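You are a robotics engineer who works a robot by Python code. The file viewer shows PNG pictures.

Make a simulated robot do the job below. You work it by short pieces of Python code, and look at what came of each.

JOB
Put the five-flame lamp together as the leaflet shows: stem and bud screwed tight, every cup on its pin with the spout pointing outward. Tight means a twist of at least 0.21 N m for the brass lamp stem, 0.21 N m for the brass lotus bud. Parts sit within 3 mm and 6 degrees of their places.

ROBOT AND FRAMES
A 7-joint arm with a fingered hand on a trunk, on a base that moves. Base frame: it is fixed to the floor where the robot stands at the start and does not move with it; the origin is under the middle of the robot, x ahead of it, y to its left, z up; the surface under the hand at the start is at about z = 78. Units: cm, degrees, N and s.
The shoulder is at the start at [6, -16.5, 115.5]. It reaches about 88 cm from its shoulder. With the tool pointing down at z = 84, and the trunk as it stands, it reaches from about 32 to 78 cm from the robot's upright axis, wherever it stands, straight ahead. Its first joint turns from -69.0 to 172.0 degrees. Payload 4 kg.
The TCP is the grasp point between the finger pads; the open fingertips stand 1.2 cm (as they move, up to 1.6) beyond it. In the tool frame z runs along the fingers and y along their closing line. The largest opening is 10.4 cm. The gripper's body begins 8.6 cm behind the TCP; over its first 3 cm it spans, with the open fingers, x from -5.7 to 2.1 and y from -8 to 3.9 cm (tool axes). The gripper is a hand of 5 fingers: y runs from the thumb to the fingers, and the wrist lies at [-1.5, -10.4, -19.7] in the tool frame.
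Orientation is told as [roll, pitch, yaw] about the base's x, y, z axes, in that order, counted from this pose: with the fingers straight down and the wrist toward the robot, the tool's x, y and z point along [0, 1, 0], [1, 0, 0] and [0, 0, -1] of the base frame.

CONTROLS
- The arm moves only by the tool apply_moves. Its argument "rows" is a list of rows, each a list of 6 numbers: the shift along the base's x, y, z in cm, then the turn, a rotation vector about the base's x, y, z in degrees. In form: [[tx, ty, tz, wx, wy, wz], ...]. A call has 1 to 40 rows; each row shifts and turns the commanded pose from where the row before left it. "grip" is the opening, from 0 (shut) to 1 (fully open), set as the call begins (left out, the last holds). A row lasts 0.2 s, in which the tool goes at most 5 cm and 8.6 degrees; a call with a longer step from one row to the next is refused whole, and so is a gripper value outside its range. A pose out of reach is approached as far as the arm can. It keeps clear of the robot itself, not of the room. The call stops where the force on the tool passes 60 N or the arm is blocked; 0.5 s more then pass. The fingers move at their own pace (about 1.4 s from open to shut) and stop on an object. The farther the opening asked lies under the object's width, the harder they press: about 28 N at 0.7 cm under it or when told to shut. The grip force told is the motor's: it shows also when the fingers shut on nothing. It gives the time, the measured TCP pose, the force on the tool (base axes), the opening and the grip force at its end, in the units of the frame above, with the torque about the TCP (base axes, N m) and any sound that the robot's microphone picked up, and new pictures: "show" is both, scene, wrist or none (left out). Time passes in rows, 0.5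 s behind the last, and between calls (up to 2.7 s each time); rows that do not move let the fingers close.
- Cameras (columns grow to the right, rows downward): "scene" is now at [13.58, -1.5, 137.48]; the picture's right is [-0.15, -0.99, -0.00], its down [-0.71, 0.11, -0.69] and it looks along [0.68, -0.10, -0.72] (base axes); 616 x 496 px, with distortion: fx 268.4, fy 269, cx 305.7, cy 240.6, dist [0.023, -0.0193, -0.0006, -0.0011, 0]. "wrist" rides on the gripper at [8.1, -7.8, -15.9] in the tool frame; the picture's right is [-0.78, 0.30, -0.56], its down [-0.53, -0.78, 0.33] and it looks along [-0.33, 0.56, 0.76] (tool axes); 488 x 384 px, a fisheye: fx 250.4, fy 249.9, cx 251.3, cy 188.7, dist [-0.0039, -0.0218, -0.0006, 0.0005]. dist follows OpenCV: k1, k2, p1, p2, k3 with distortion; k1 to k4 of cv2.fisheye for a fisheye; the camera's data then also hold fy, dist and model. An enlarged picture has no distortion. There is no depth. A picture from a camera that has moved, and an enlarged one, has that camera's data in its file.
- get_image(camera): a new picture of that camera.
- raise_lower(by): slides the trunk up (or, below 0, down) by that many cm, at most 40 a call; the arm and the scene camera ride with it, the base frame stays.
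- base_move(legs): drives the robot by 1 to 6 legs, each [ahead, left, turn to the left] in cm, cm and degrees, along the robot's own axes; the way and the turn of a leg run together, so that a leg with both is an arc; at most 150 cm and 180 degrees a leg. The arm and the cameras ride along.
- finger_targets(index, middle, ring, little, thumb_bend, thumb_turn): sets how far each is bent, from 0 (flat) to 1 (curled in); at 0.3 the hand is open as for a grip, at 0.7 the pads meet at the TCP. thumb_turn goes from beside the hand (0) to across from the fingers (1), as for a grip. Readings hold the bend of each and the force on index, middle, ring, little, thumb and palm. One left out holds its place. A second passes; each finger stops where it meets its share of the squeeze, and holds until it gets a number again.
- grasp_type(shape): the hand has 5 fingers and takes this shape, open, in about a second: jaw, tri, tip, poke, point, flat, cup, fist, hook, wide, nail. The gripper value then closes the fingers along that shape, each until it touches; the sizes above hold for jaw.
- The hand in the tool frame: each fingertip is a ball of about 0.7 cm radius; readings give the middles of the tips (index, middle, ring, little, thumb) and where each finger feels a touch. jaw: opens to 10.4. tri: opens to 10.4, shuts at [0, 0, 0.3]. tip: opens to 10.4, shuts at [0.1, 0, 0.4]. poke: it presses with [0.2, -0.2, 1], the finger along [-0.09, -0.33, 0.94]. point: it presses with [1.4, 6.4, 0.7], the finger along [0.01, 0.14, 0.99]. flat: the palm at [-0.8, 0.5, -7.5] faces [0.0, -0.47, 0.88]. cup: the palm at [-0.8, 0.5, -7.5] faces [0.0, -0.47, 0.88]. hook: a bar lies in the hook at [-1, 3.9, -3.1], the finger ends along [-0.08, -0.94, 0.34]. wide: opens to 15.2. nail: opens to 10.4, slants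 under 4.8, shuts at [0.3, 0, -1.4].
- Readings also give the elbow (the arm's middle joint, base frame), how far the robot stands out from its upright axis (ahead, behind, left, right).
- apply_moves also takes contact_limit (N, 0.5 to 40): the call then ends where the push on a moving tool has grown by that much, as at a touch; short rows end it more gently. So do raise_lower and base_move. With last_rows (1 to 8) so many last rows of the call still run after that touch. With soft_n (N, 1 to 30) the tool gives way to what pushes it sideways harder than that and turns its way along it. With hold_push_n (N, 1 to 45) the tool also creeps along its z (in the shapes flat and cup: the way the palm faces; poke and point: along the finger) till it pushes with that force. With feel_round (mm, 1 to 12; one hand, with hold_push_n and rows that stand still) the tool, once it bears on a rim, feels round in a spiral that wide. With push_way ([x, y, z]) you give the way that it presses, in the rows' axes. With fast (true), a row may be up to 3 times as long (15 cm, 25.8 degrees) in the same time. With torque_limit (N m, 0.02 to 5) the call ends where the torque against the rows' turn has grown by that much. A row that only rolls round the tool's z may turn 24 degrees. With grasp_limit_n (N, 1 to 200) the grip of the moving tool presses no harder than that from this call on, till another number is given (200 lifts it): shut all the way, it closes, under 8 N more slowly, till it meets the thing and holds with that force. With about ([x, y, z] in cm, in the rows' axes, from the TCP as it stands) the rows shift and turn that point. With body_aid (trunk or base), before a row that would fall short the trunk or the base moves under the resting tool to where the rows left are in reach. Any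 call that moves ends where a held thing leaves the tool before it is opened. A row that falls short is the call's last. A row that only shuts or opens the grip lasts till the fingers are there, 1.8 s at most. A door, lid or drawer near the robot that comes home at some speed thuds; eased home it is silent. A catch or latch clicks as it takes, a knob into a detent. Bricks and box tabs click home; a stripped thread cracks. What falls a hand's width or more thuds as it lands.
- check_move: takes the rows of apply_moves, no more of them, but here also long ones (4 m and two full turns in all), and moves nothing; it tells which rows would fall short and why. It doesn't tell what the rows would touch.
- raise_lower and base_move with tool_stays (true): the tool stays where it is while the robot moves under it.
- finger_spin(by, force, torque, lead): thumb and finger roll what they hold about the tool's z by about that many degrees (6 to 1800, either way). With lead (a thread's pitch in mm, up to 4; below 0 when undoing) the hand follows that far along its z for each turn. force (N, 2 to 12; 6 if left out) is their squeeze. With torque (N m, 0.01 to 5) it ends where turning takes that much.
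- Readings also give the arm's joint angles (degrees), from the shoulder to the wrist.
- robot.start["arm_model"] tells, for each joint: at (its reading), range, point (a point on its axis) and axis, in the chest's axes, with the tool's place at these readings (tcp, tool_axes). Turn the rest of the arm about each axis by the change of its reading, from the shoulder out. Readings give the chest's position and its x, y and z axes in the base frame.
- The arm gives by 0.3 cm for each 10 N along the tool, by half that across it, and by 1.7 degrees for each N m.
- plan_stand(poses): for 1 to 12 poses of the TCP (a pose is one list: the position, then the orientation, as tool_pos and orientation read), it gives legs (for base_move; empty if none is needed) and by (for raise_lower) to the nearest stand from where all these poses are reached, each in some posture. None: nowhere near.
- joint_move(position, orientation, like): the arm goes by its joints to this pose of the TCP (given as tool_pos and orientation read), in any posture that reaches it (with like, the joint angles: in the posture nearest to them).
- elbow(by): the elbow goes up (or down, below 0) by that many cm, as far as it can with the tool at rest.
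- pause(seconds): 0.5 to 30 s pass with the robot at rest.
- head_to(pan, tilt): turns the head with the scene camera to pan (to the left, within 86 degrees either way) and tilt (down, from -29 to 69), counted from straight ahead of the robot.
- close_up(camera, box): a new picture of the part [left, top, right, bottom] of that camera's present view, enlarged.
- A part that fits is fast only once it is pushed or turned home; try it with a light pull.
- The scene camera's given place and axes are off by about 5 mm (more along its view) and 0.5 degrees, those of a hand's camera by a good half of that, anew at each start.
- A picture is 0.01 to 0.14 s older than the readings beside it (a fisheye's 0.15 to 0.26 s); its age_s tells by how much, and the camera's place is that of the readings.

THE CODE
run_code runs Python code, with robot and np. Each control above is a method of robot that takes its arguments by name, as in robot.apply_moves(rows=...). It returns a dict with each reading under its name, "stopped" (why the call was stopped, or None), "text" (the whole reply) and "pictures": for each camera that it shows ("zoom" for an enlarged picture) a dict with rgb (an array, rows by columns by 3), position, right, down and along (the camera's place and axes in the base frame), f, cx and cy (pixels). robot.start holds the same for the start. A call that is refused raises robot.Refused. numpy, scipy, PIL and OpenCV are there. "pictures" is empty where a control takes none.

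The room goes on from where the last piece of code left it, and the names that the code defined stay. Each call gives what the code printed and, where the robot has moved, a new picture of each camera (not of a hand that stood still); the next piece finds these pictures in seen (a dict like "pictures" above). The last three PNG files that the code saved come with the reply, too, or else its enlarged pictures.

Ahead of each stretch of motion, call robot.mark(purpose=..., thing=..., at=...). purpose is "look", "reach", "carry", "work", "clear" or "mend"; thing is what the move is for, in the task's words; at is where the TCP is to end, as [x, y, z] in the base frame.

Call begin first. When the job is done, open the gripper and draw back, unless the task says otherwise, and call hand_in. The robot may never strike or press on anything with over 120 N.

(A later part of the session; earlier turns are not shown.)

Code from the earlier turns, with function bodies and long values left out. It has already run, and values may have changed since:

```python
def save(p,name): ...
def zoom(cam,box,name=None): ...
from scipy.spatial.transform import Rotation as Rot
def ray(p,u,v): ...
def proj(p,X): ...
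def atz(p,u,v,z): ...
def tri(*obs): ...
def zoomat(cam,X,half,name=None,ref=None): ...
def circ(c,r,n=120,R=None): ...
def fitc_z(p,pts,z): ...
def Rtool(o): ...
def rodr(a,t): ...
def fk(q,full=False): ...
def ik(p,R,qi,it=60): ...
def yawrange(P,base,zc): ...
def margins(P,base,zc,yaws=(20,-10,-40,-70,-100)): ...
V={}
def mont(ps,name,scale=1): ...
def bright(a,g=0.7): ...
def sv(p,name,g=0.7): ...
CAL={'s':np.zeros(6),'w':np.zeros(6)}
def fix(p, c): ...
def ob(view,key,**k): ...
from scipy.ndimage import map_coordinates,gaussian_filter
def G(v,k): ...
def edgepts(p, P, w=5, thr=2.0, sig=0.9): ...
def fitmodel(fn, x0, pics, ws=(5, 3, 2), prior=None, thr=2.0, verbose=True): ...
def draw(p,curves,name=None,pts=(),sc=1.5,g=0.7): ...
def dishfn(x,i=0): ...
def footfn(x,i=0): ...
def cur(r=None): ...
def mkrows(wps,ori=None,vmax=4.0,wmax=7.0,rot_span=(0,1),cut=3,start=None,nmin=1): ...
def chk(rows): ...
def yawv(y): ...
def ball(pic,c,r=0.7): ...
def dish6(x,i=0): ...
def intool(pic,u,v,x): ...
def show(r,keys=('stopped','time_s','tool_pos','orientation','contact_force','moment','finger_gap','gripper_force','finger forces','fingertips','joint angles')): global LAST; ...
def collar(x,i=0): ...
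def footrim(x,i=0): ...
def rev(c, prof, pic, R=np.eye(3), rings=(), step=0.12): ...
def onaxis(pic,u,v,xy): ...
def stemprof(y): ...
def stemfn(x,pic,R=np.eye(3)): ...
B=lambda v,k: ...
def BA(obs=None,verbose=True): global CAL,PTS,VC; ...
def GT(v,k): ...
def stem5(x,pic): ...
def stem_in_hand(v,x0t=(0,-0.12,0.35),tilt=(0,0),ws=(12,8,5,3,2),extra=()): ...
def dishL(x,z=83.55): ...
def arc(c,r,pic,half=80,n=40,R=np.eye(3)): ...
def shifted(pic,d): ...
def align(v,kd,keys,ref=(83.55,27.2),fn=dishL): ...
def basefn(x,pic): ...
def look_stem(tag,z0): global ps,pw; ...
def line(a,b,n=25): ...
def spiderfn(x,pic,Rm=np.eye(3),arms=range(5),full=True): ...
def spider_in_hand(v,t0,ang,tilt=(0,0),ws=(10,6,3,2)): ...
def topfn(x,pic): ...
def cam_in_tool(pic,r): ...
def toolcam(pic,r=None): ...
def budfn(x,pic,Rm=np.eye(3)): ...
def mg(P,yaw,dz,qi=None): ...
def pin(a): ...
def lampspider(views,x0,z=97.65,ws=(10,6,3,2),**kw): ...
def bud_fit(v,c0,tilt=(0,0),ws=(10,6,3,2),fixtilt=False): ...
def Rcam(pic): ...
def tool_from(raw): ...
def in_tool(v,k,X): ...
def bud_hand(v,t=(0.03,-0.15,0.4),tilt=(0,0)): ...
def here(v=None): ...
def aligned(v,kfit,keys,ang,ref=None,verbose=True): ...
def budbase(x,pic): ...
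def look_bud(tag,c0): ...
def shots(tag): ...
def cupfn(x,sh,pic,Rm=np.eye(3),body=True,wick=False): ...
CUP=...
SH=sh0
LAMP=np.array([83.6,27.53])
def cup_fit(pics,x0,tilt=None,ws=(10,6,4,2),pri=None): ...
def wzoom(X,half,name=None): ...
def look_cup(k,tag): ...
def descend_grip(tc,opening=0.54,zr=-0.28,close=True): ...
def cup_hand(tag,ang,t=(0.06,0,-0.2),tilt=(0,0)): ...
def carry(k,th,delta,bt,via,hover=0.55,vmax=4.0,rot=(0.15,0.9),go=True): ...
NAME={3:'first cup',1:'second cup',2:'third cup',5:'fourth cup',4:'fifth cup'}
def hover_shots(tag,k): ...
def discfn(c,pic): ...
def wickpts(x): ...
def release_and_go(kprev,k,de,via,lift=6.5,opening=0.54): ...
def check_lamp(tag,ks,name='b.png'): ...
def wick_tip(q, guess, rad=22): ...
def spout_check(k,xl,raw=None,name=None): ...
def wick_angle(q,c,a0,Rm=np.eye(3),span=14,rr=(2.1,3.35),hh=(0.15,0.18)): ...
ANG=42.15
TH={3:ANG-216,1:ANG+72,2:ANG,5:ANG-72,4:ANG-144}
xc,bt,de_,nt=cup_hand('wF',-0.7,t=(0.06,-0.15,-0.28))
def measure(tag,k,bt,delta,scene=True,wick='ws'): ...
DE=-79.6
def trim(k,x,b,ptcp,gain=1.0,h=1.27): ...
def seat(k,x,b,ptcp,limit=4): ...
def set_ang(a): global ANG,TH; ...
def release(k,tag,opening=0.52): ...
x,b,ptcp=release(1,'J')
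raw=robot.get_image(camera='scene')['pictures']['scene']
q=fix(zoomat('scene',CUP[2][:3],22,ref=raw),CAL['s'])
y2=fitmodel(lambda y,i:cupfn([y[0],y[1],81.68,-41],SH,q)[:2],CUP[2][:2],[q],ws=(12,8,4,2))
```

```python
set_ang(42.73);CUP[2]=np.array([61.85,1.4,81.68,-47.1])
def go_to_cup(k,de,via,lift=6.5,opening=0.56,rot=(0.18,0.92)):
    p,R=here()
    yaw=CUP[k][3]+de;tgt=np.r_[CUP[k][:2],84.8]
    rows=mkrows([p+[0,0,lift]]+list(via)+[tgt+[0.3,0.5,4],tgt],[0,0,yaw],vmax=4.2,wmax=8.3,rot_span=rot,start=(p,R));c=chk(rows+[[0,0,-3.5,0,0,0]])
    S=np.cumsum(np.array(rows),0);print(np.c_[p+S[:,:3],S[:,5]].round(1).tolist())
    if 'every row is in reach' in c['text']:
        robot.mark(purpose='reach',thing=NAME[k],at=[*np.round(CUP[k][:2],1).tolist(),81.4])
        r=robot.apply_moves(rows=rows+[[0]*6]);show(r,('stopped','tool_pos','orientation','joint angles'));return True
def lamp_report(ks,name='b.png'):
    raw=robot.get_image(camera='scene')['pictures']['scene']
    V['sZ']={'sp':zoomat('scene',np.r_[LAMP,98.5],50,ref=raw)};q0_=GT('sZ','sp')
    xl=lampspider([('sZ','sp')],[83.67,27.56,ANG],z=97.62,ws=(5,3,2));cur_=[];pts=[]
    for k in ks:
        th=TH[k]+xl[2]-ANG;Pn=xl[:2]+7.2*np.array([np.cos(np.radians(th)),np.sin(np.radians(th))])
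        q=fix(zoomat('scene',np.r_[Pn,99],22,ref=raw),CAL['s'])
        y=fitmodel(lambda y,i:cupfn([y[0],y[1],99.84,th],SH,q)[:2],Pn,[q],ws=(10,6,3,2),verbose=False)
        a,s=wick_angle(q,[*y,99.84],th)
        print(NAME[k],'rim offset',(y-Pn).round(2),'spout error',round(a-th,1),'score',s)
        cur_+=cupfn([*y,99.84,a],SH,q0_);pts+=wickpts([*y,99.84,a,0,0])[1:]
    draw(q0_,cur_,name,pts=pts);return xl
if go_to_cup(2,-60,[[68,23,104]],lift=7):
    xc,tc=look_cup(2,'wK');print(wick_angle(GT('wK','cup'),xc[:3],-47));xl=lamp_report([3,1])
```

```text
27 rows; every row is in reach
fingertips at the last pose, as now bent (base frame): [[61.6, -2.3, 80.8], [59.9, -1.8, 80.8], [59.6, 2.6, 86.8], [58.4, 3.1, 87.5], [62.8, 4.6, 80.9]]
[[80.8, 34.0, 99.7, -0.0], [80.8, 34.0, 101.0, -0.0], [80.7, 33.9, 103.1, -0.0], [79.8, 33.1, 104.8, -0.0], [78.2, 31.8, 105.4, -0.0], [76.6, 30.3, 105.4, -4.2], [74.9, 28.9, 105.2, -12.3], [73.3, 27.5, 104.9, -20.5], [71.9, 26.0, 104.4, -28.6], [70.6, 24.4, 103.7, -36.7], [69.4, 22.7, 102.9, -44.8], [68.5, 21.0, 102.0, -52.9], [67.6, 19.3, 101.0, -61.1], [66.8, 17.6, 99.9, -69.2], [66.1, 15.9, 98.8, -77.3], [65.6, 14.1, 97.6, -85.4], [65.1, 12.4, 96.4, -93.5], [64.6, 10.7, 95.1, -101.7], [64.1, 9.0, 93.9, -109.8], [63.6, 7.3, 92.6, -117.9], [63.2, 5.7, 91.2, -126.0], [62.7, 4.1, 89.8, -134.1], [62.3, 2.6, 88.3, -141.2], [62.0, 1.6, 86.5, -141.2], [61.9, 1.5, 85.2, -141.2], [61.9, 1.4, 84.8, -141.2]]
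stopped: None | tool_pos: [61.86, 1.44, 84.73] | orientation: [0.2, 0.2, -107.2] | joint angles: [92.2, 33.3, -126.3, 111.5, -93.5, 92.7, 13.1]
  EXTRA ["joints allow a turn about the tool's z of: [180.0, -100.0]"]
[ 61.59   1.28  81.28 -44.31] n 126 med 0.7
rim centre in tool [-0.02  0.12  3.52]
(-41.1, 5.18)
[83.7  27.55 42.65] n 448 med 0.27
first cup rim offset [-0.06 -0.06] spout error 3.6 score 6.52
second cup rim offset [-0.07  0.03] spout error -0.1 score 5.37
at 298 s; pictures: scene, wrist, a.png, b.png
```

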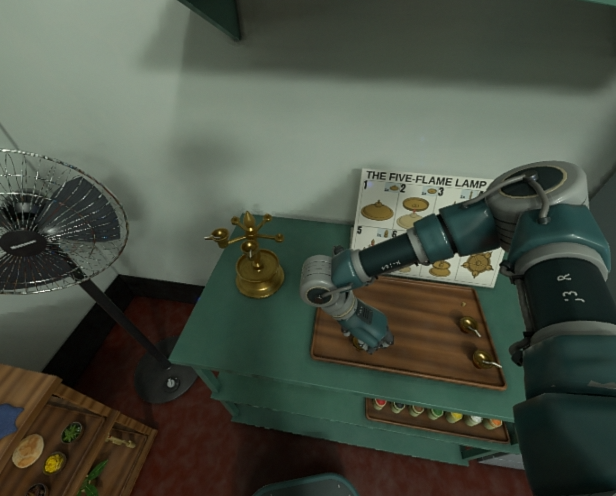

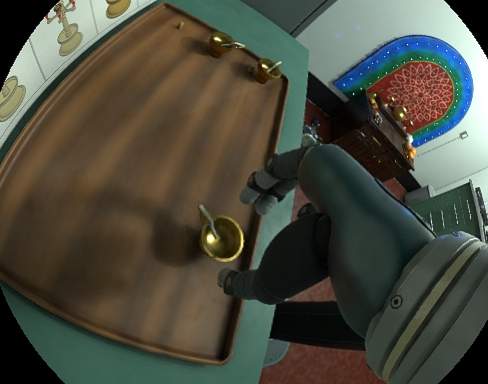

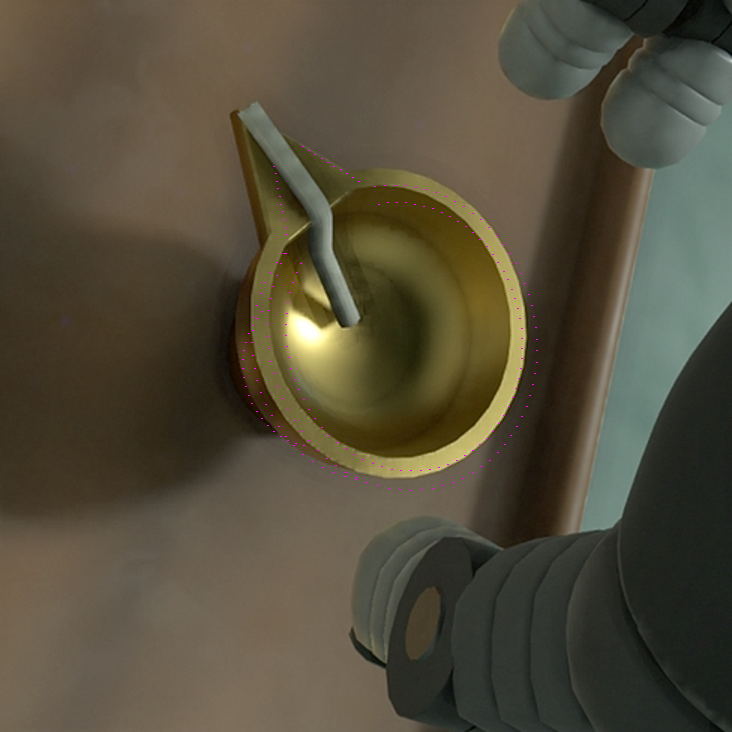

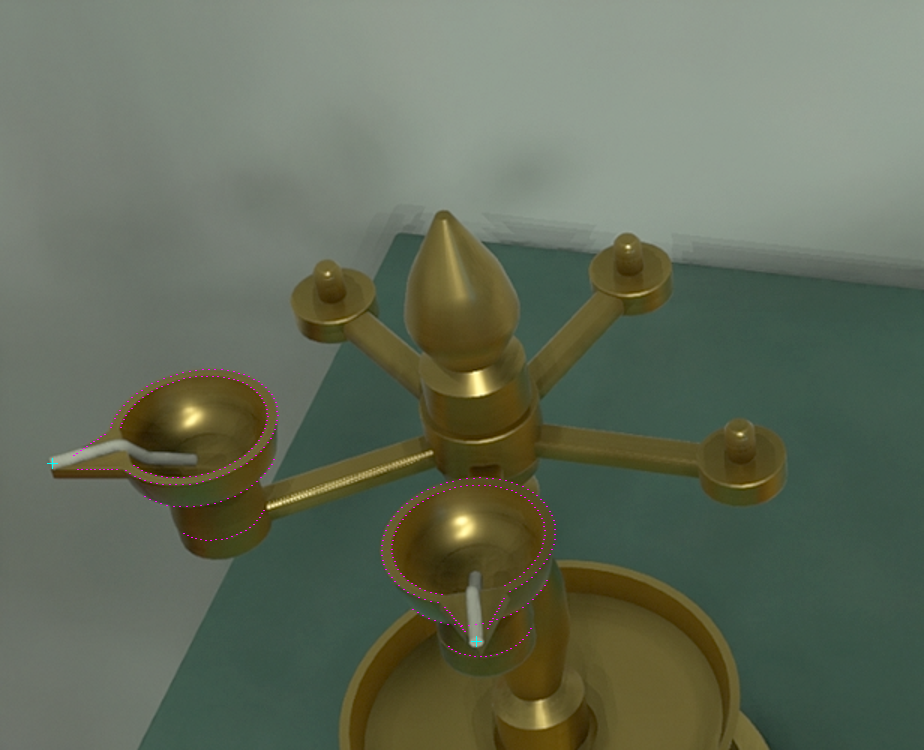

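```python
def coarse(q,fn,c0,span=0.6,step=0.04):
    g=gaussian_filter(bright(q['rgb']).astype(float),(1.2,1.2,0));gy,gx=np.gradient(g,axis=(0,1));M=np.sqrt(np.sqrt((gx**2+gy**2).sum(2)))
    P=np.vstack(fn(np.array(c0)));best=(-1,None)
    for dx in np.arange(-span,span+1e-6,step):
        for dy in np.arange(-span,span+1e-6,step):
            uv=proj(q,P+[dx,dy,0]);s=map_coordinates(M,[uv[:,1],uv[:,0]],order=1).mean()
            if s>best[0]: best=(s,np.array(c0)+[dx,dy,0])
    return best[1]
def rimfit(q,c0,a):
    c=coarse(q,lambda c:cupfn([*c,a],SH,q)[:2],c0)
    y=fitmodel(lambda y,i:cupfn([y[0],y[1],c0[2],a],SH,q)[:2],c[:2],[q],ws=(4,2));c=np.r_[y,c0[2]]
    return c,wick_angle(q,c,a)
def look_cup(k,tag,new=True):
    if new: V[tag]={'cup':wzoom(np.array(CUP[k][:3])-[0,0,0.8],52)}
    q=GT(tag,'cup');c,(a,s)=rimfit(q,[*CUP[k][:2],81.7],CUP[k][3]);x=np.r_[c,a if s>4 else CUP[k][3]]
    t=in_tool(tag,'cup',c);print('cup',x.round(2),s,'rim centre in tool',t.round(2))
    draw(q,cupfn(x,SH,q),'a.png',sc=1.1);return x,t
xc,tc=look_cup(2,'wK',new=False)
```

```text
[62.04  1.21] n 140 med 0.37
cup [ 62.04   1.21  81.7  -41.7 ] 4.94 rim centre in tool [0.43 0.05 3.1 ]
at 298 s; pictures: a.png
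```

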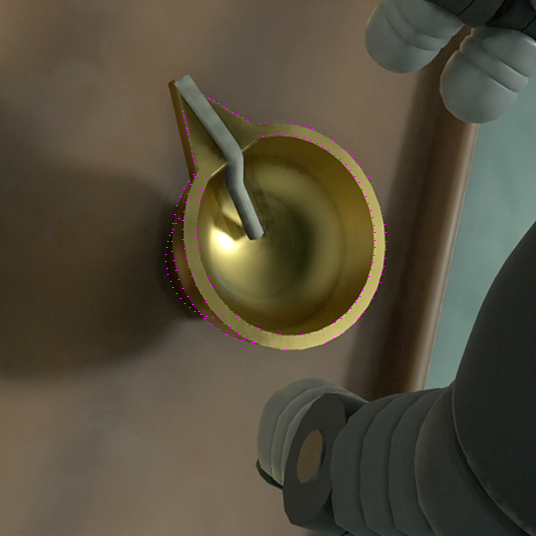

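```python
CUP[2]=xc
def cup_hand(tag,ang,t=(0.1,-0.15,-0.35)):
    V.setdefault(tag,{})['cup']=zoom('wrist',[190,175,305,290]);q=GT(tag,'cup');p_,R_=tool_from(V[tag]['cup'])
    c=coarse(q,lambda c:cupfn([*c,ang],SH,q)[:2],p_+R_@t,span=0.4)
    def fn(y,i):
        cc=cupfn([*y[:3],ang],SH,q,Rot.from_rotvec([y[3],y[4],0],degrees=True).as_matrix());return cc[:2]+cc[4:]
    y=fitmodel(fn,[*c,0,0],[q],ws=(5,3,2));Rm=Rot.from_rotvec([y[3],y[4],0],degrees=True).as_matrix();n=Rm[:,2]
    a,s=wick_angle(q,y[:3],ang,Rm);yaw=np.degrees(np.arctan2(R_[1,1],R_[0,1]));x=np.r_[y[:3],a if s>4 else ang,y[3:]]
    print('rim in tool',in_tool(tag,'cup',x[:3]).round(2),'bottom in tool',in_tool(tag,'cup',x[:3]-3*n).round(2),'wick',a,s,'delta',round((yaw-x[3]+180)%360-180,1))
    draw(q,cupfn(x,SH,q,Rm),'a.png',pts=wickpts(x),sc=1.1)
    return x,in_tool(tag,'cup',x[:3]-3*n),(yaw-x[3]+180)%360-180
descend_grip(tc+[0,0.1,0],opening=0.52,zr=-0.22)
xc,bt,DE=cup_hand('wL',xc[3])
```

```text
stopped: None | tool_pos: [62.11, 1.07, 81.44] | contact_force: [-0.1, -0.7, -0.3] | finger_gap: 5.4 | finger forces: [0.0, 0.1, 0.0, 0.1, 0.0, 0.1]
  EXTRA ["joints allow a turn about the tool's z of: [180.0, -90.0]"]
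stopped: None | time_s: 301.0 | tool_pos: [62.13, 1.07, 81.46] | orientation: [0.1, 0.2, -107.2] | contact_force: [-1.1, -0.5, 0.0] | moment: [0.0, 0.02, -0.03] | finger_gap: 3.16 | gripper_force: 9.2 | finger forces: [4.1, 5.0, 0.0, 0.0, 9.2, 0.0] | fingertips: [[0.88, 2.1, 0.41], [-0.88, 2.2, 0.41], [-2.49, -0.56, -6.37], [-3.53, -0.7, -6.94], [0.05, -2.34, 0.32]] | joint angles: [88.3, 32.1, -127.5, 107.6, -96.5, 90.1, 12.3]
  EXTRA ['mean force: [0.02, 0.14, -0.02]', 'touch: [[0.67, 1.79, 0.38], [-0.8, 1.88, 0.29], -, -, [0.07, -1.89, 0.27]]', "joints allow a turn about the tool's z of: [180.0, -90.0]"]
[ 6.193e+01  1.270e+00  8.170e+01 -1.000e-02 -1.880e+00] n 163 med 0.22
rim in tool [-0.15 -0.16 -0.27] bottom in tool [-0.06 -0.18  2.73] wick -44.2 4.93 delta -63.0
at 301 s; pictures: scene, wrist, a.png
```

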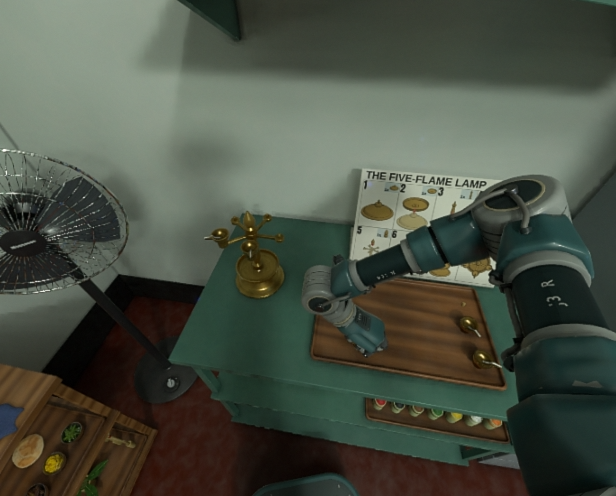

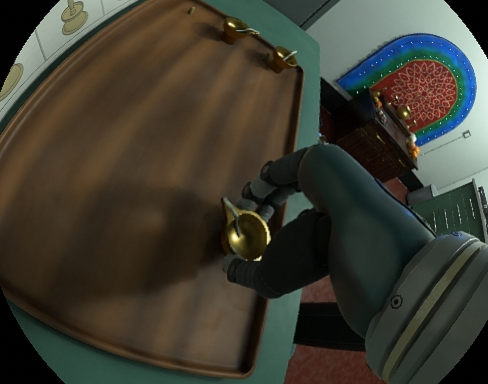

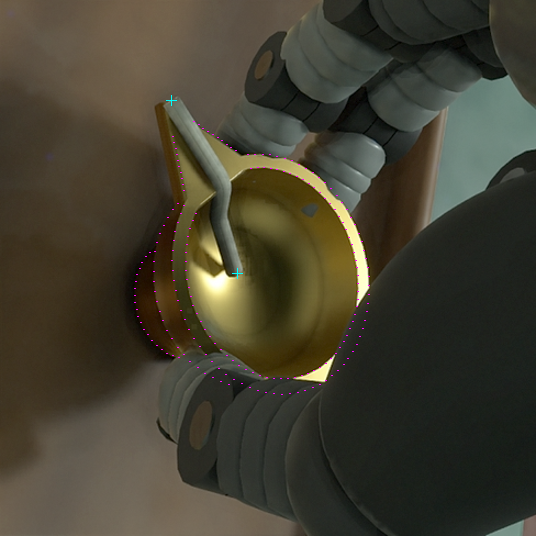

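```python
set_ang(42.68)
def carry(k,th,delta,bt,via,hover=0.5,vmax=4.2,rot=(0.15,0.9),go=True):
    p,R=here();Rt=Rtool([0,0,th+delta])
    tgt=np.r_[pin(th),97.87+hover]-Rt@bt
    rows=mkrows([p+[0,0,6.5]]+list(via)+[tgt+[0,0,3.2],tgt],Rt,vmax=vmax,wmax=8.0,rot_span=rot,start=(p,R));c=chk(rows)
    S=np.cumsum(np.array(rows),0);print(np.c_[p+S[:,:3],S[:,5]].round(1).tolist())
    if go and 'every row is in reach' in c['text']:
        robot.mark(purpose='carry',thing=NAME[k],at=[*tgt[:2].round(1).tolist(),99.5])
        r=robot.apply_moves(rows=rows+[[0]*6]);show(r);return True
if carry(2,TH[2],DE,bt,[[73,14,108],[87.5,31,110]]):
    hover_shots('M',2);x,b,ptcp=measure('M',2,bt,DE)
```

```text
18 rows; every row is in reach
fingertips at the last pose, as now bent (base frame): [[91.4, 32.4, 100.7], [90.9, 30.7, 100.7], [87.7, 30.2, 107.4], [87.2, 29.2, 107.9], [86.9, 33.1, 100.7]]
[[62.0, 1.1, 82.2, 0.0], [62.1, 1.1, 84.6, 0.0], [62.8, 2.0, 88.1, 0.0], [64.2, 3.7, 91.5, 3.2], [65.7, 5.5, 94.6, 10.6], [67.4, 7.4, 97.7, 18.1], [69.1, 9.4, 100.6, 25.6], [71.0, 11.7, 103.3, 33.1], [73.1, 14.2, 105.5, 40.5], [75.4, 16.9, 107.2, 48.0], [77.9, 19.7, 108.4, 55.5], [80.4, 22.7, 109.0, 63.0], [83.0, 25.7, 109.3, 70.4], [85.6, 28.7, 109.1, 77.9], [88.0, 31.4, 107.8, 85.4], [88.9, 32.3, 104.3, 86.9], [89.1, 32.4, 101.9, 86.9], [89.1, 32.4, 101.1, 86.9]]
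stopped: None | time_s: 305.9 | tool_pos: [89.0, 32.35, 101.15] | orientation: [0.1, -0.1, -20.4] | contact_force: [0.4, 0.0, 0.3] | moment: [0.0, -0.02, -0.02] | finger_gap: 3.08 | gripper_force: 9.6 | finger forces: [4.0, 5.8, 0.1, 0.1, 9.5, 0.0] | fingertips: [[0.88, 2.1, 0.41], [-0.88, 2.2, 0.41], [-2.47, -0.41, -6.42], [-3.69, -0.59, -7.1], [0.05, -2.34, 0.32]] | joint angles: [93.3, -3.0, -99.3, 54.1, -119.2, 81.6, -91.3]
  EXTRA ['touch: [[0.61, 1.67, 0.36], [-0.82, 1.77, 0.3], -, -, [-0.11, -1.88, 0.24]]', "joints allow a turn about the tool's z of: [30.0, -60.0]"]
[83.42 27.42 42.54] n 446 med 0.48
wM pin by ring [88.73 32.28] by disc [88.74 32.29]
[83.69 27.54 42.75] n 542 med 0.26
sM pin by ring [88.97 32.43] by disc [88.97 32.43]
[8.8730e+01 3.2440e+01 1.0163e+02 9.0000e-02 5.2000e-01] n 161 med 0.22
[ 8.8790e+01  3.2370e+01  1.0148e+02 -9.0000e-02  4.3000e-01] n 306 med 0.27
wick [(44.1, 6.09), (44.3, 2.97)] by grip 42.6
bottom offset [-0.13 -0.05] height over disc 1.66 spout error 1.5 tilt [-0.1  0.4] TCP [ 88.83  32.39 101.32]
at 306 s; pictures: scene, wrist, a.png
```

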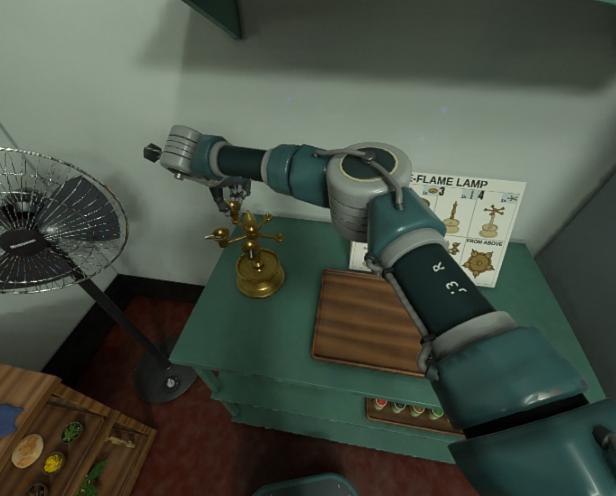

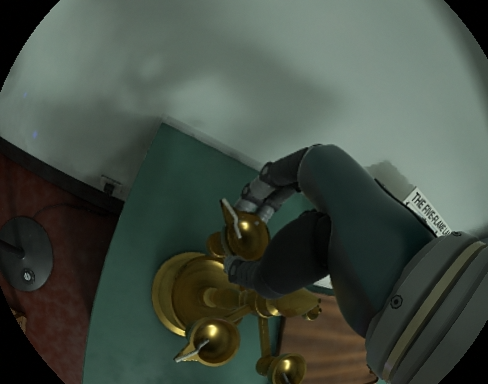

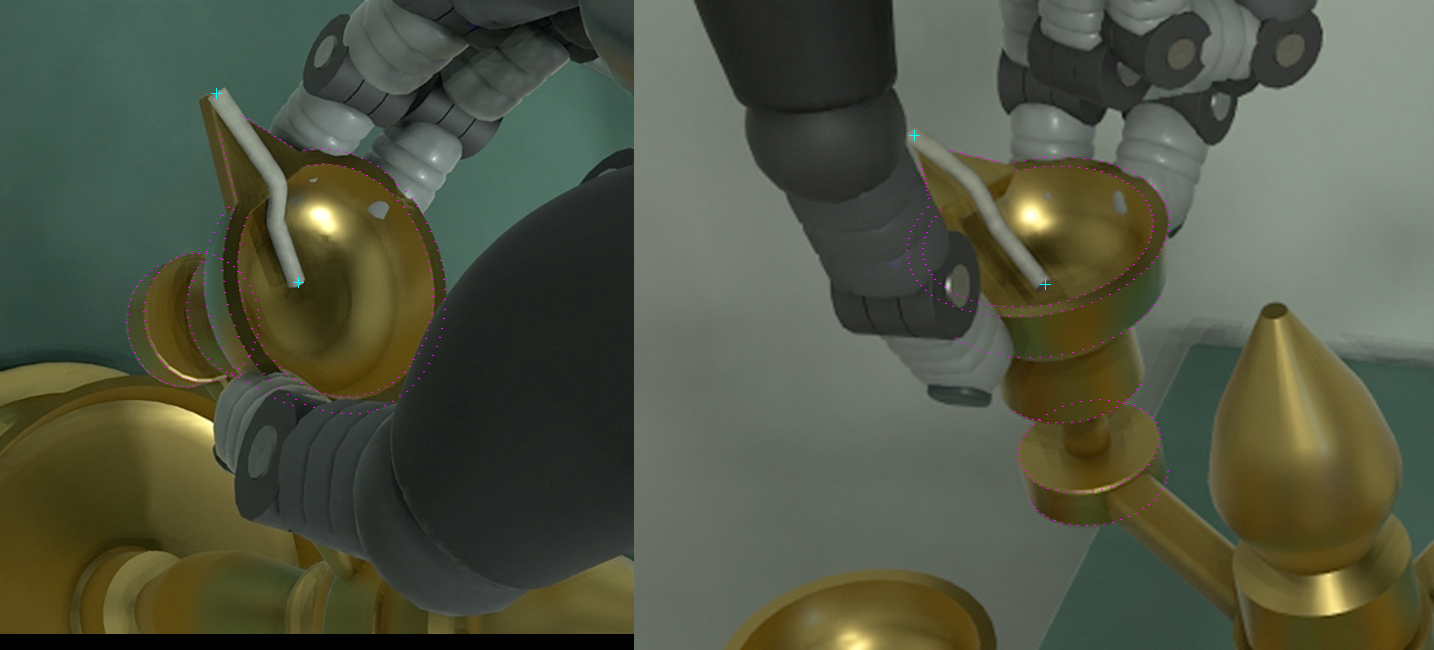

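```python
r=seat(2,x,b,ptcp)
hover_shots('N',2);x,b,ptcp=measure('N',2,bt,DE)
```

```text
stopped: stopped in row 12: the force on the tool changed by as much as was asked; the commanded pose now lies on the row's line, as far along as the tool got | time_s: 308.8 | tool_pos: [89.26, 32.29, 99.44] | orientation: [0.2, 0.0, -21.7] | contact_force: [0.2, -0.2, -0.2] | moment: [0.01, 0.02, -0.02] | finger_gap: 3.1 | gripper_force: 9.9 | finger forces: [3.9, 5.6, 0.0, 0.1, 9.0, 0.1] | fingertips: [[0.89, 1.99, 0.41], [-0.88, 2.23, 0.29], [-2.47, -0.41, -6.42], [-3.69, -0.59, -7.1], [0.09, -2.4, 0.33]] | joint angles: [89.6, -3.6, -96.2, 52.3, -123.8, 82.4, -91.2]
  EXTRA ['touch: [[0.53, 1.6, 0.29], [-0.77, 1.71, 0.25], -, -, [-0.05, -1.9, 0.2]]', "joints allow a turn about the tool's z of: [20.0, -70.0]", "stopped in row 12: the force on the tool changed by as much as was asked; the commanded pose now lies on the row's line, as far along as the tool got"]
[83.53 27.4  42.25] n 388 med 0.5
wN pin by ring [88.86 32.24] by disc [88.87 32.24]
[83.67 27.54 42.49] n 540 med 0.3
sN pin by ring [88.98 32.4 ] by disc [88.96 32.36]
[ 8.895e+01  3.243e+01  9.989e+01 -5.000e-02  1.700e-01] n 161 med 0.24
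[ 8.896e+01  3.240e+01  9.983e+01 -2.000e-02 -7.000e-02] n 307 med 0.28
wick [(40.6, 6.08), (41.1, 3.0)] by grip 41.3
bottom offset [ 0.07 -0.01] height over disc 0.01 spout error -1.8 tilt [-0.  -0.1] TCP [89.17 32.3  99.52]
at 309 s; pictures: scene, wrist, a.png
```

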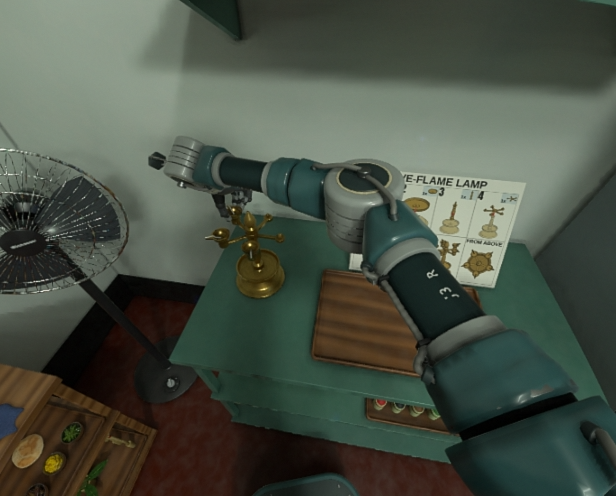

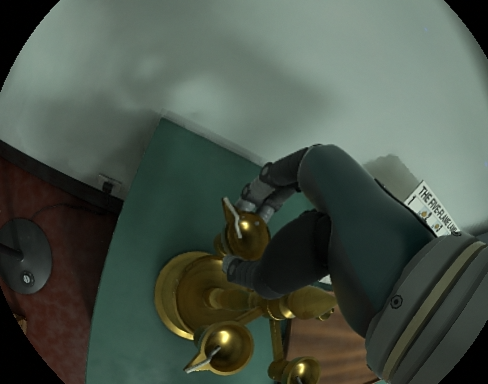

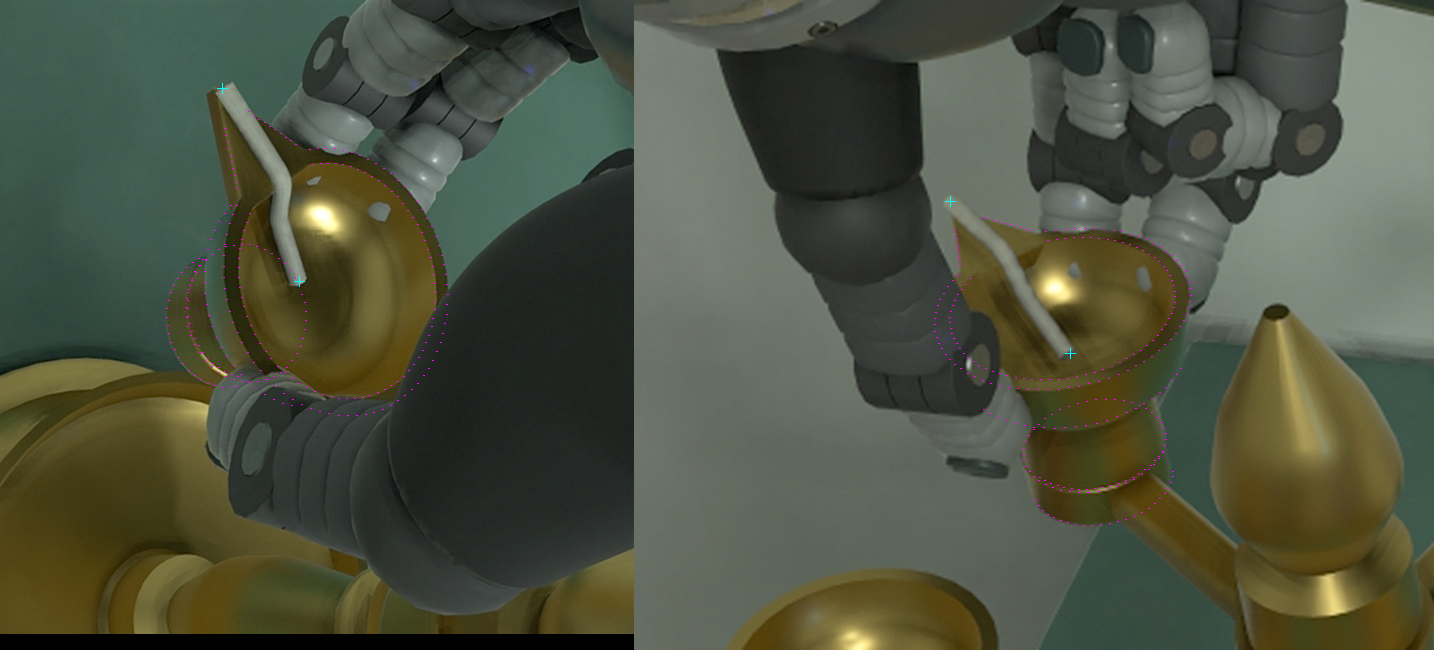

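```python
set_ang(42.45)
x,b,ptcp=release(2,'O',opening=0.53)
```

```text
stopped: None | finger_gap: 5.47 | contact_force: [0.3, -0.5, 0.9] | finger forces: [0.0, 0.1, 0.0, 0.0, 0.1, 0.1]
  EXTRA ['mean force: [0.31, -0.08, -0.02]', "joints allow a turn about the tool's z of: [20.0, -70.0]"]
[83.55 27.42 42.29] n 385 med 0.46
wO pin by ring [88.87 32.27] by disc [88.89 32.27]
[83.68 27.54 42.48] n 545 med 0.28
sO pin by ring [88.99 32.41] by disc [88.99 32.39]
[ 8.889e+01  3.238e+01  9.991e+01  3.000e-02 -3.300e-01] n 175 med 0.23
[ 8.891e+01  3.234e+01  9.984e+01 -4.000e-02 -2.800e-01] n 345 med 0.25
wick [(40.3, 6.3), (40.6, 3.04)] by grip 41.3
bottom offset [ 0.01 -0.05] height over disc 0.02 spout error -2.1 tilt [-0.  -0.3] TCP [89.14 32.31 99.54]
at 311 s; pictures: scene, wrist, a.png
```

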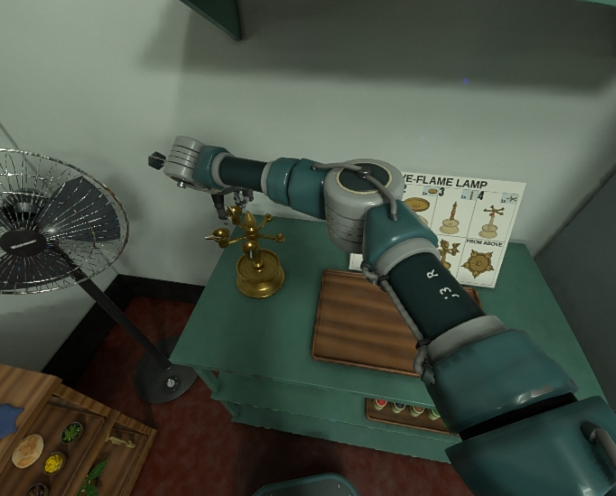

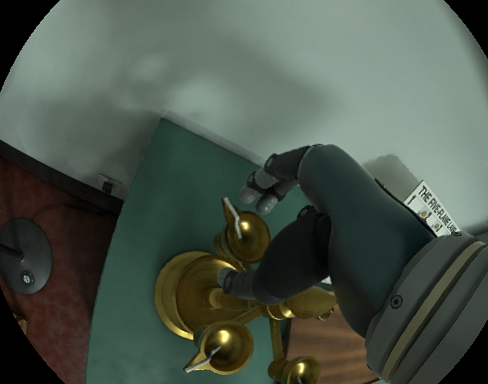

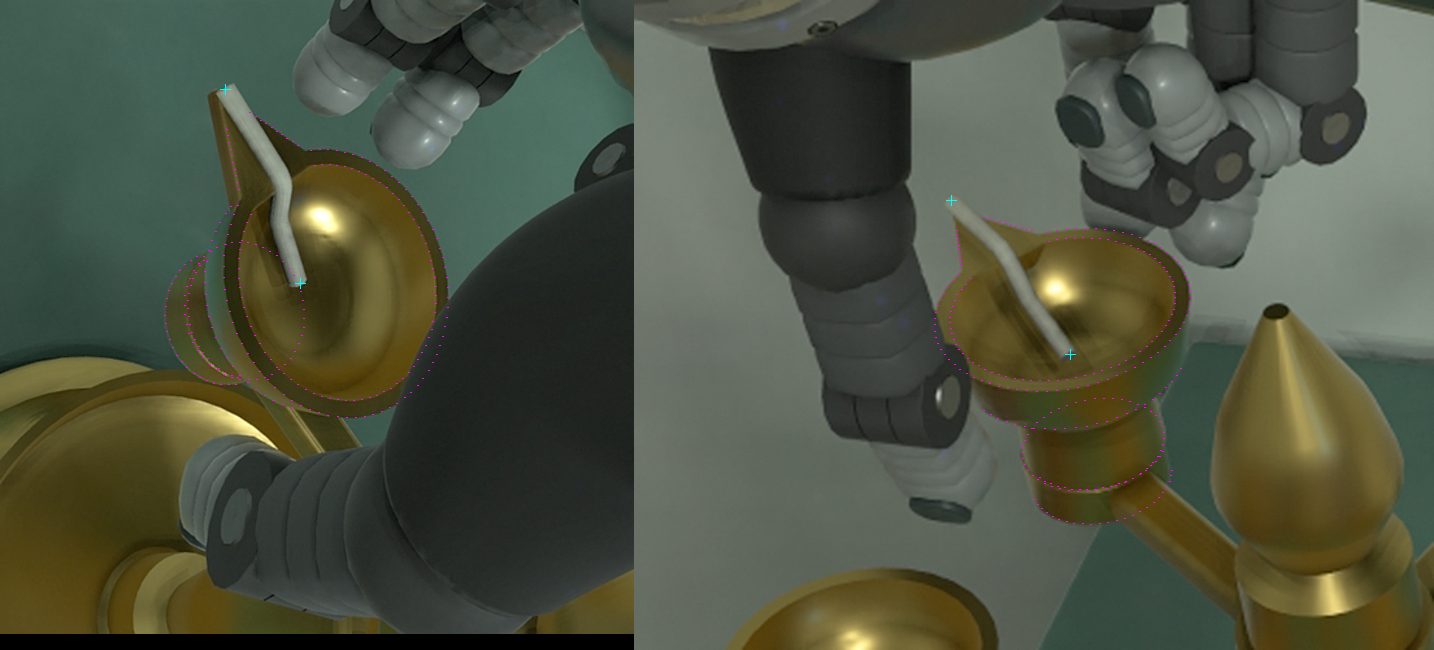

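```python
if go_to_cup(5,61,[[80,14,108],[66,-20,97]],lift=10.5,rot=(0.15,0.85)):
    xc,tc=look_cup(5,'wP');xl=lamp_report([3,1,2])
```

```text
24 rows; every row is in reach
fingertips at the last pose, as now bent (base frame): [[59.6, -28.7, 80.8], [58.0, -29.5, 80.8], [54.7, -26.6, 86.8], [53.6, -27.0, 87.5], [55.5, -23.0, 80.9]]
[[89.1, 32.3, 100.3, -0.0], [89.1, 32.3, 102.8, -0.0], [88.9, 31.8, 106.5, -0.0], [87.5, 29.1, 108.8, -0.0], [85.8, 25.5, 109.2, -1.9], [84.0, 21.9, 108.9, -4.7], [82.3, 18.3, 108.3, -7.5], [80.6, 14.8, 107.5, -10.3], [79.0, 11.2, 106.7, -13.1], [77.5, 7.6, 105.7, -15.9], [75.9, 4.0, 104.7, -18.7], [74.4, 0.4, 103.6, -21.5], [73.0, -3.1, 102.5, -24.3], [71.5, -6.7, 101.3, -27.1], [69.9, -10.1, 100.0, -29.9], [68.2, -13.5, 98.7, -32.7], [66.5, -16.8, 97.2, -35.5], [64.5, -19.9, 95.5, -38.3], [62.2, -22.5, 93.4, -40.1], [59.6, -24.1, 90.8, -40.1], [57.6, -25.5, 87.9, -40.1], [57.2, -26.0, 85.6, -40.1], [57.1, -26.1, 84.8, -40.1]]
stopped: None | tool_pos: [57.36, -26.06, 84.53] | orientation: [-0.1, 0.2, -61.8] | joint angles: [71.3, 96.8, -111.8, 128.0, -152.5, 74.1, -57.3]
  EXTRA ["joints allow a turn about the tool's z of: [270.0, -170.0]"]
[ 57.18 -26.09] n 140 med 0.23
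cup [  57.18  -26.09   81.7  -122.8 ] 7.15 rim centre in tool [-0.   -0.08  2.91]
[83.69 27.56 42.38] n 448 med 0.48
first cup rim offset [-0.05 -0.07] spout error 3.7 score 6.7
second cup rim offset [-0.07  0.02] spout error 0.0 score 5.44
third cup rim offset [-0.   -0.05] spout error -2.0 score 4.52
at 316 s; pictures: scene, wrist, a.png, b.png
```

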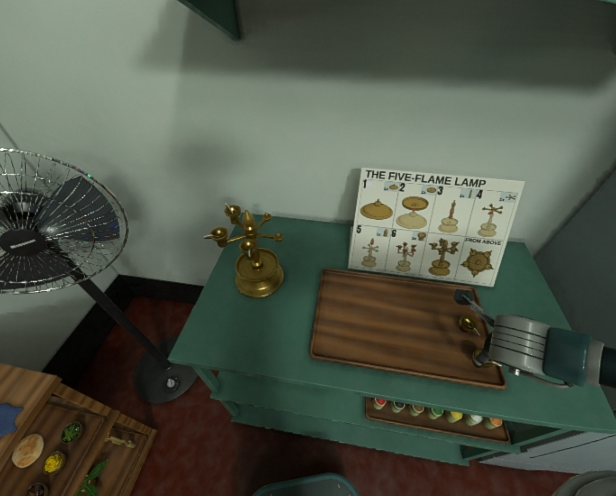

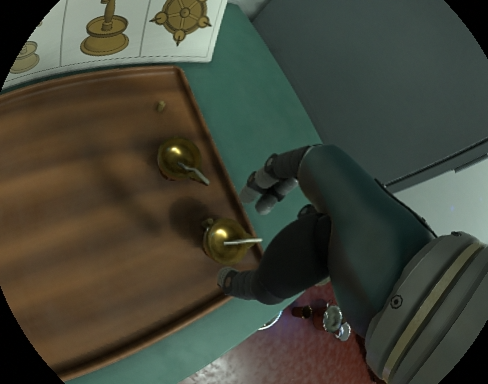

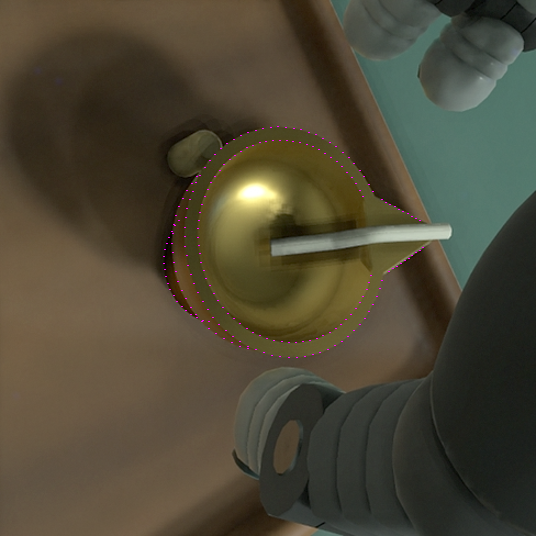

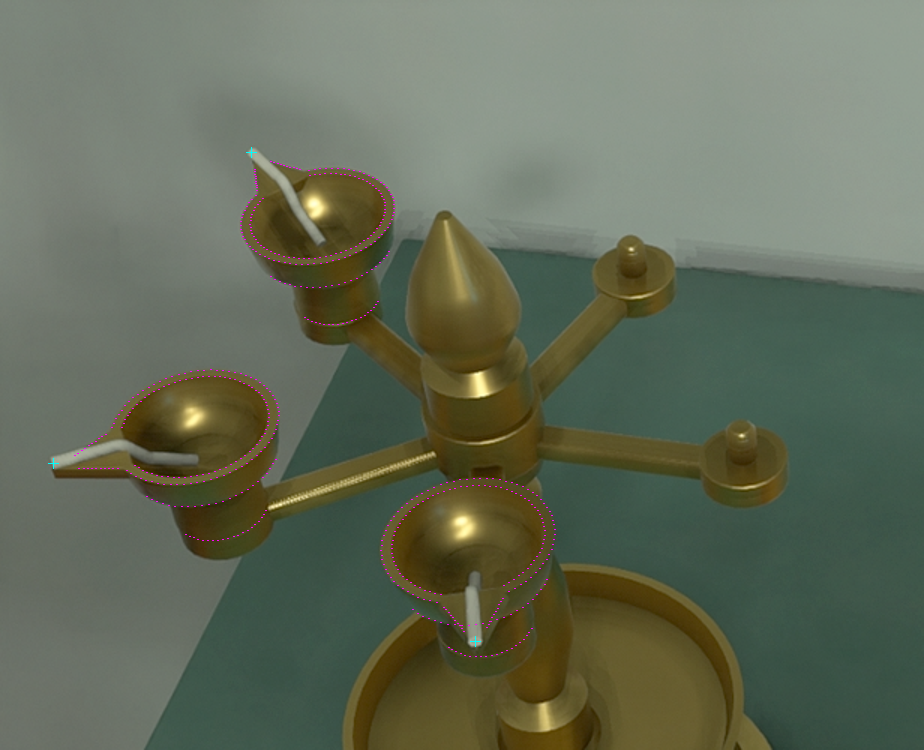

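```python
CUP[5]=xc;set_ang(42.42)
descend_grip(tc+[0,0.1,0],opening=0.53,zr=-0.22)
xc,bt,DE=cup_hand('wQ',xc[3],t=(0.03,-0.15,-0.3))
```

```text
stopped: None | tool_pos: [57.04, -25.99, 81.45] | contact_force: [-0.3, -0.2, 0.1] | finger_gap: 5.48 | finger forces: [0.1, 0.0, 0.0, 0.0, 0.1, 0.0]
  EXTRA ["joints allow a turn about the tool's z of: [360.0, -10.0]"]
stopped: None | time_s: 320.1 | tool_pos: [57.04, -26.0, 81.48] | orientation: [-0.1, 0.2, -61.8] | contact_force: [0.3, 0.6, -0.2] | moment: [0.02, 0.0, -0.01] | finger_gap: 3.04 | gripper_force: 10.5 | finger forces: [5.4, 3.9, 0.1, 0.0, 9.2, 0.0] | fingertips: [[0.96, 2.07, 0.41], [-0.86, 2.11, 0.31], [-2.39, -0.46, -6.51], [-3.71, -0.64, -7.01], [-0.04, -2.58, 0.26]] | joint angles: [68.3, 93.0, -114.3, 124.8, -156.0, 71.8, -52.1]
  EXTRA ['mean force: [-0.21, -0.08, -0.01]', 'touch: [[0.77, 1.71, 0.25], [-0.6, 1.72, 0.3], -, -, [0.06, -2.01, 0.26]]', "joints allow a turn about the tool's z of: [360.0, -10.0]"]
[ 57.14 -25.84  81.68  -0.14   0.63] n 172 med 0.22
rim in tool [ 0.17 -0.24 -0.18] bottom in tool [ 0.15 -0.24  2.82] wick -120.8 5.01 delta 59.0
at 320 s; pictures: scene, wrist, a.png
```

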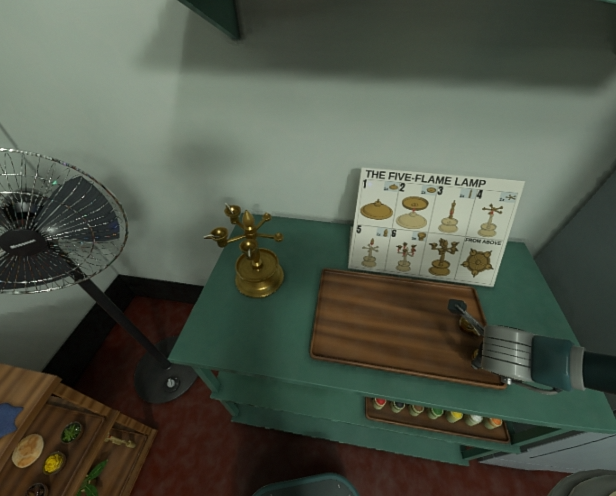

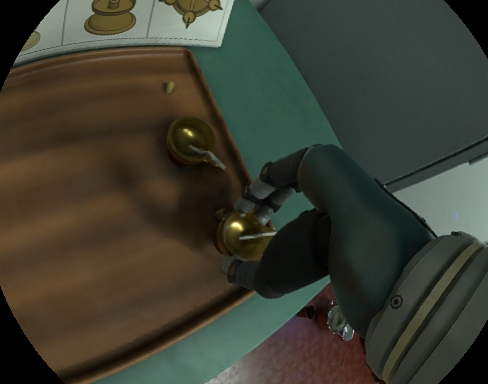

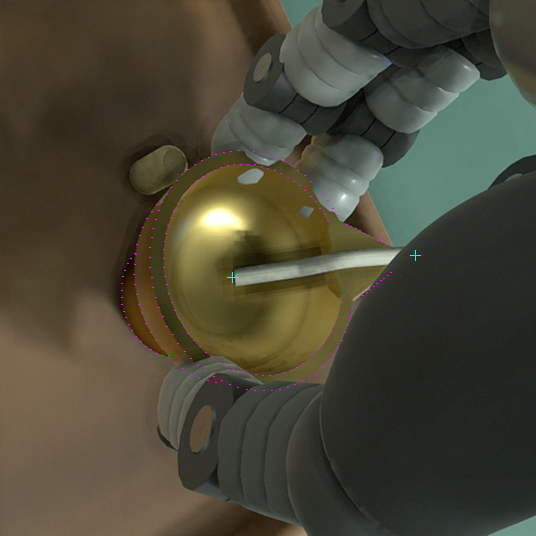

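```python
if carry(5,TH[5],DE,bt,[[69,-15,99],[87,17,106]],rot=(0.15,0.88)):
    hover_shots('R',5);x,b,ptcp=measure('R',5,bt,DE)
```

```text
20 rows; every row is in reach
fingertips at the last pose, as now bent (base frame): [[91.6, 25.8, 100.8], [92.4, 24.3, 100.9], [91.0, 21.6, 107.7], [91.5, 20.5, 108.2], [88.0, 22.8, 100.9]]
[[57.1, -26.1, 82.3, 0.0], [57.2, -26.1, 84.8, 0.0], [58.4, -24.9, 88.3, 0.0], [60.6, -22.8, 91.1, 0.9], [63.0, -20.6, 93.5, 8.0], [65.5, -18.0, 95.6, 15.2], [67.8, -15.0, 97.3, 22.3], [70.1, -11.9, 98.7, 29.5], [72.3, -8.6, 99.9, 36.6], [74.4, -5.2, 101.0, 43.7], [76.4, -1.7, 101.9, 50.9], [78.4, 1.8, 102.7, 58.0], [80.4, 5.3, 103.4, 65.2], [82.4, 8.9, 104.1, 72.3], [84.4, 12.5, 104.7, 79.4], [86.3, 16.1, 105.2, 86.6], [88.2, 19.7, 105.3, 91.2], [89.8, 23.1, 104.2, 91.2], [90.1, 24.0, 102.0, 91.2], [90.1, 24.0, 101.2, 91.2]]
stopped: None | time_s: 325.5 | tool_pos: [90.05, 23.71, 101.32] | orientation: [0.2, -0.2, 29.1] | contact_force: [0.1, -0.9, 0.0] | moment: [-0.02, 0.01, -0.01] | finger_gap: 2.97 | gripper_force: 10.3 | finger forces: [5.7, 3.2, 0.0, 0.0, 8.7, 0.0] | fingertips: [[0.96, 2.07, 0.41], [-0.83, 2.07, 0.43], [-2.52, -0.37, -6.47], [-3.71, -0.55, -7.1], [-0.04, -2.58, 0.26]] | joint angles: [90.4, 23.0, -93.4, 73.5, -109.2, 54.9, -144.8]
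  EXTRA ['touch: [[0.88, 1.7, 0.26], [-0.8, 1.61, 0.34], -, -, [0.15, -1.96, 0.26]]', "joints allow a turn about the tool's z of: [100.0, -10.0]"]
[83.66 27.35 42.26] n 551 med 0.51
wR pin by ring [89.91 23.78] by disc [89.92 23.77]
[83.68 27.55 42.36] n 557 med 0.49
sR pin by ring [89.93 23.99] by disc [89.93 23.98]
[ 89.77  24.07 101.59   0.42   0.59] n 175 med 0.21
[ 89.83  24.05 101.48   0.23   0.57] n 310 med 0.3
wick [(-30.0, 2.76), (-17.1, 0.28)] by grip -29.8
bottom offset [-0.06  0.08] height over disc 1.66 spout error -0.2 tilt [0.2 0.6] TCP [ 90.11  23.83 101.41]
at 326 s; pictures: scene, wrist, a.png
```

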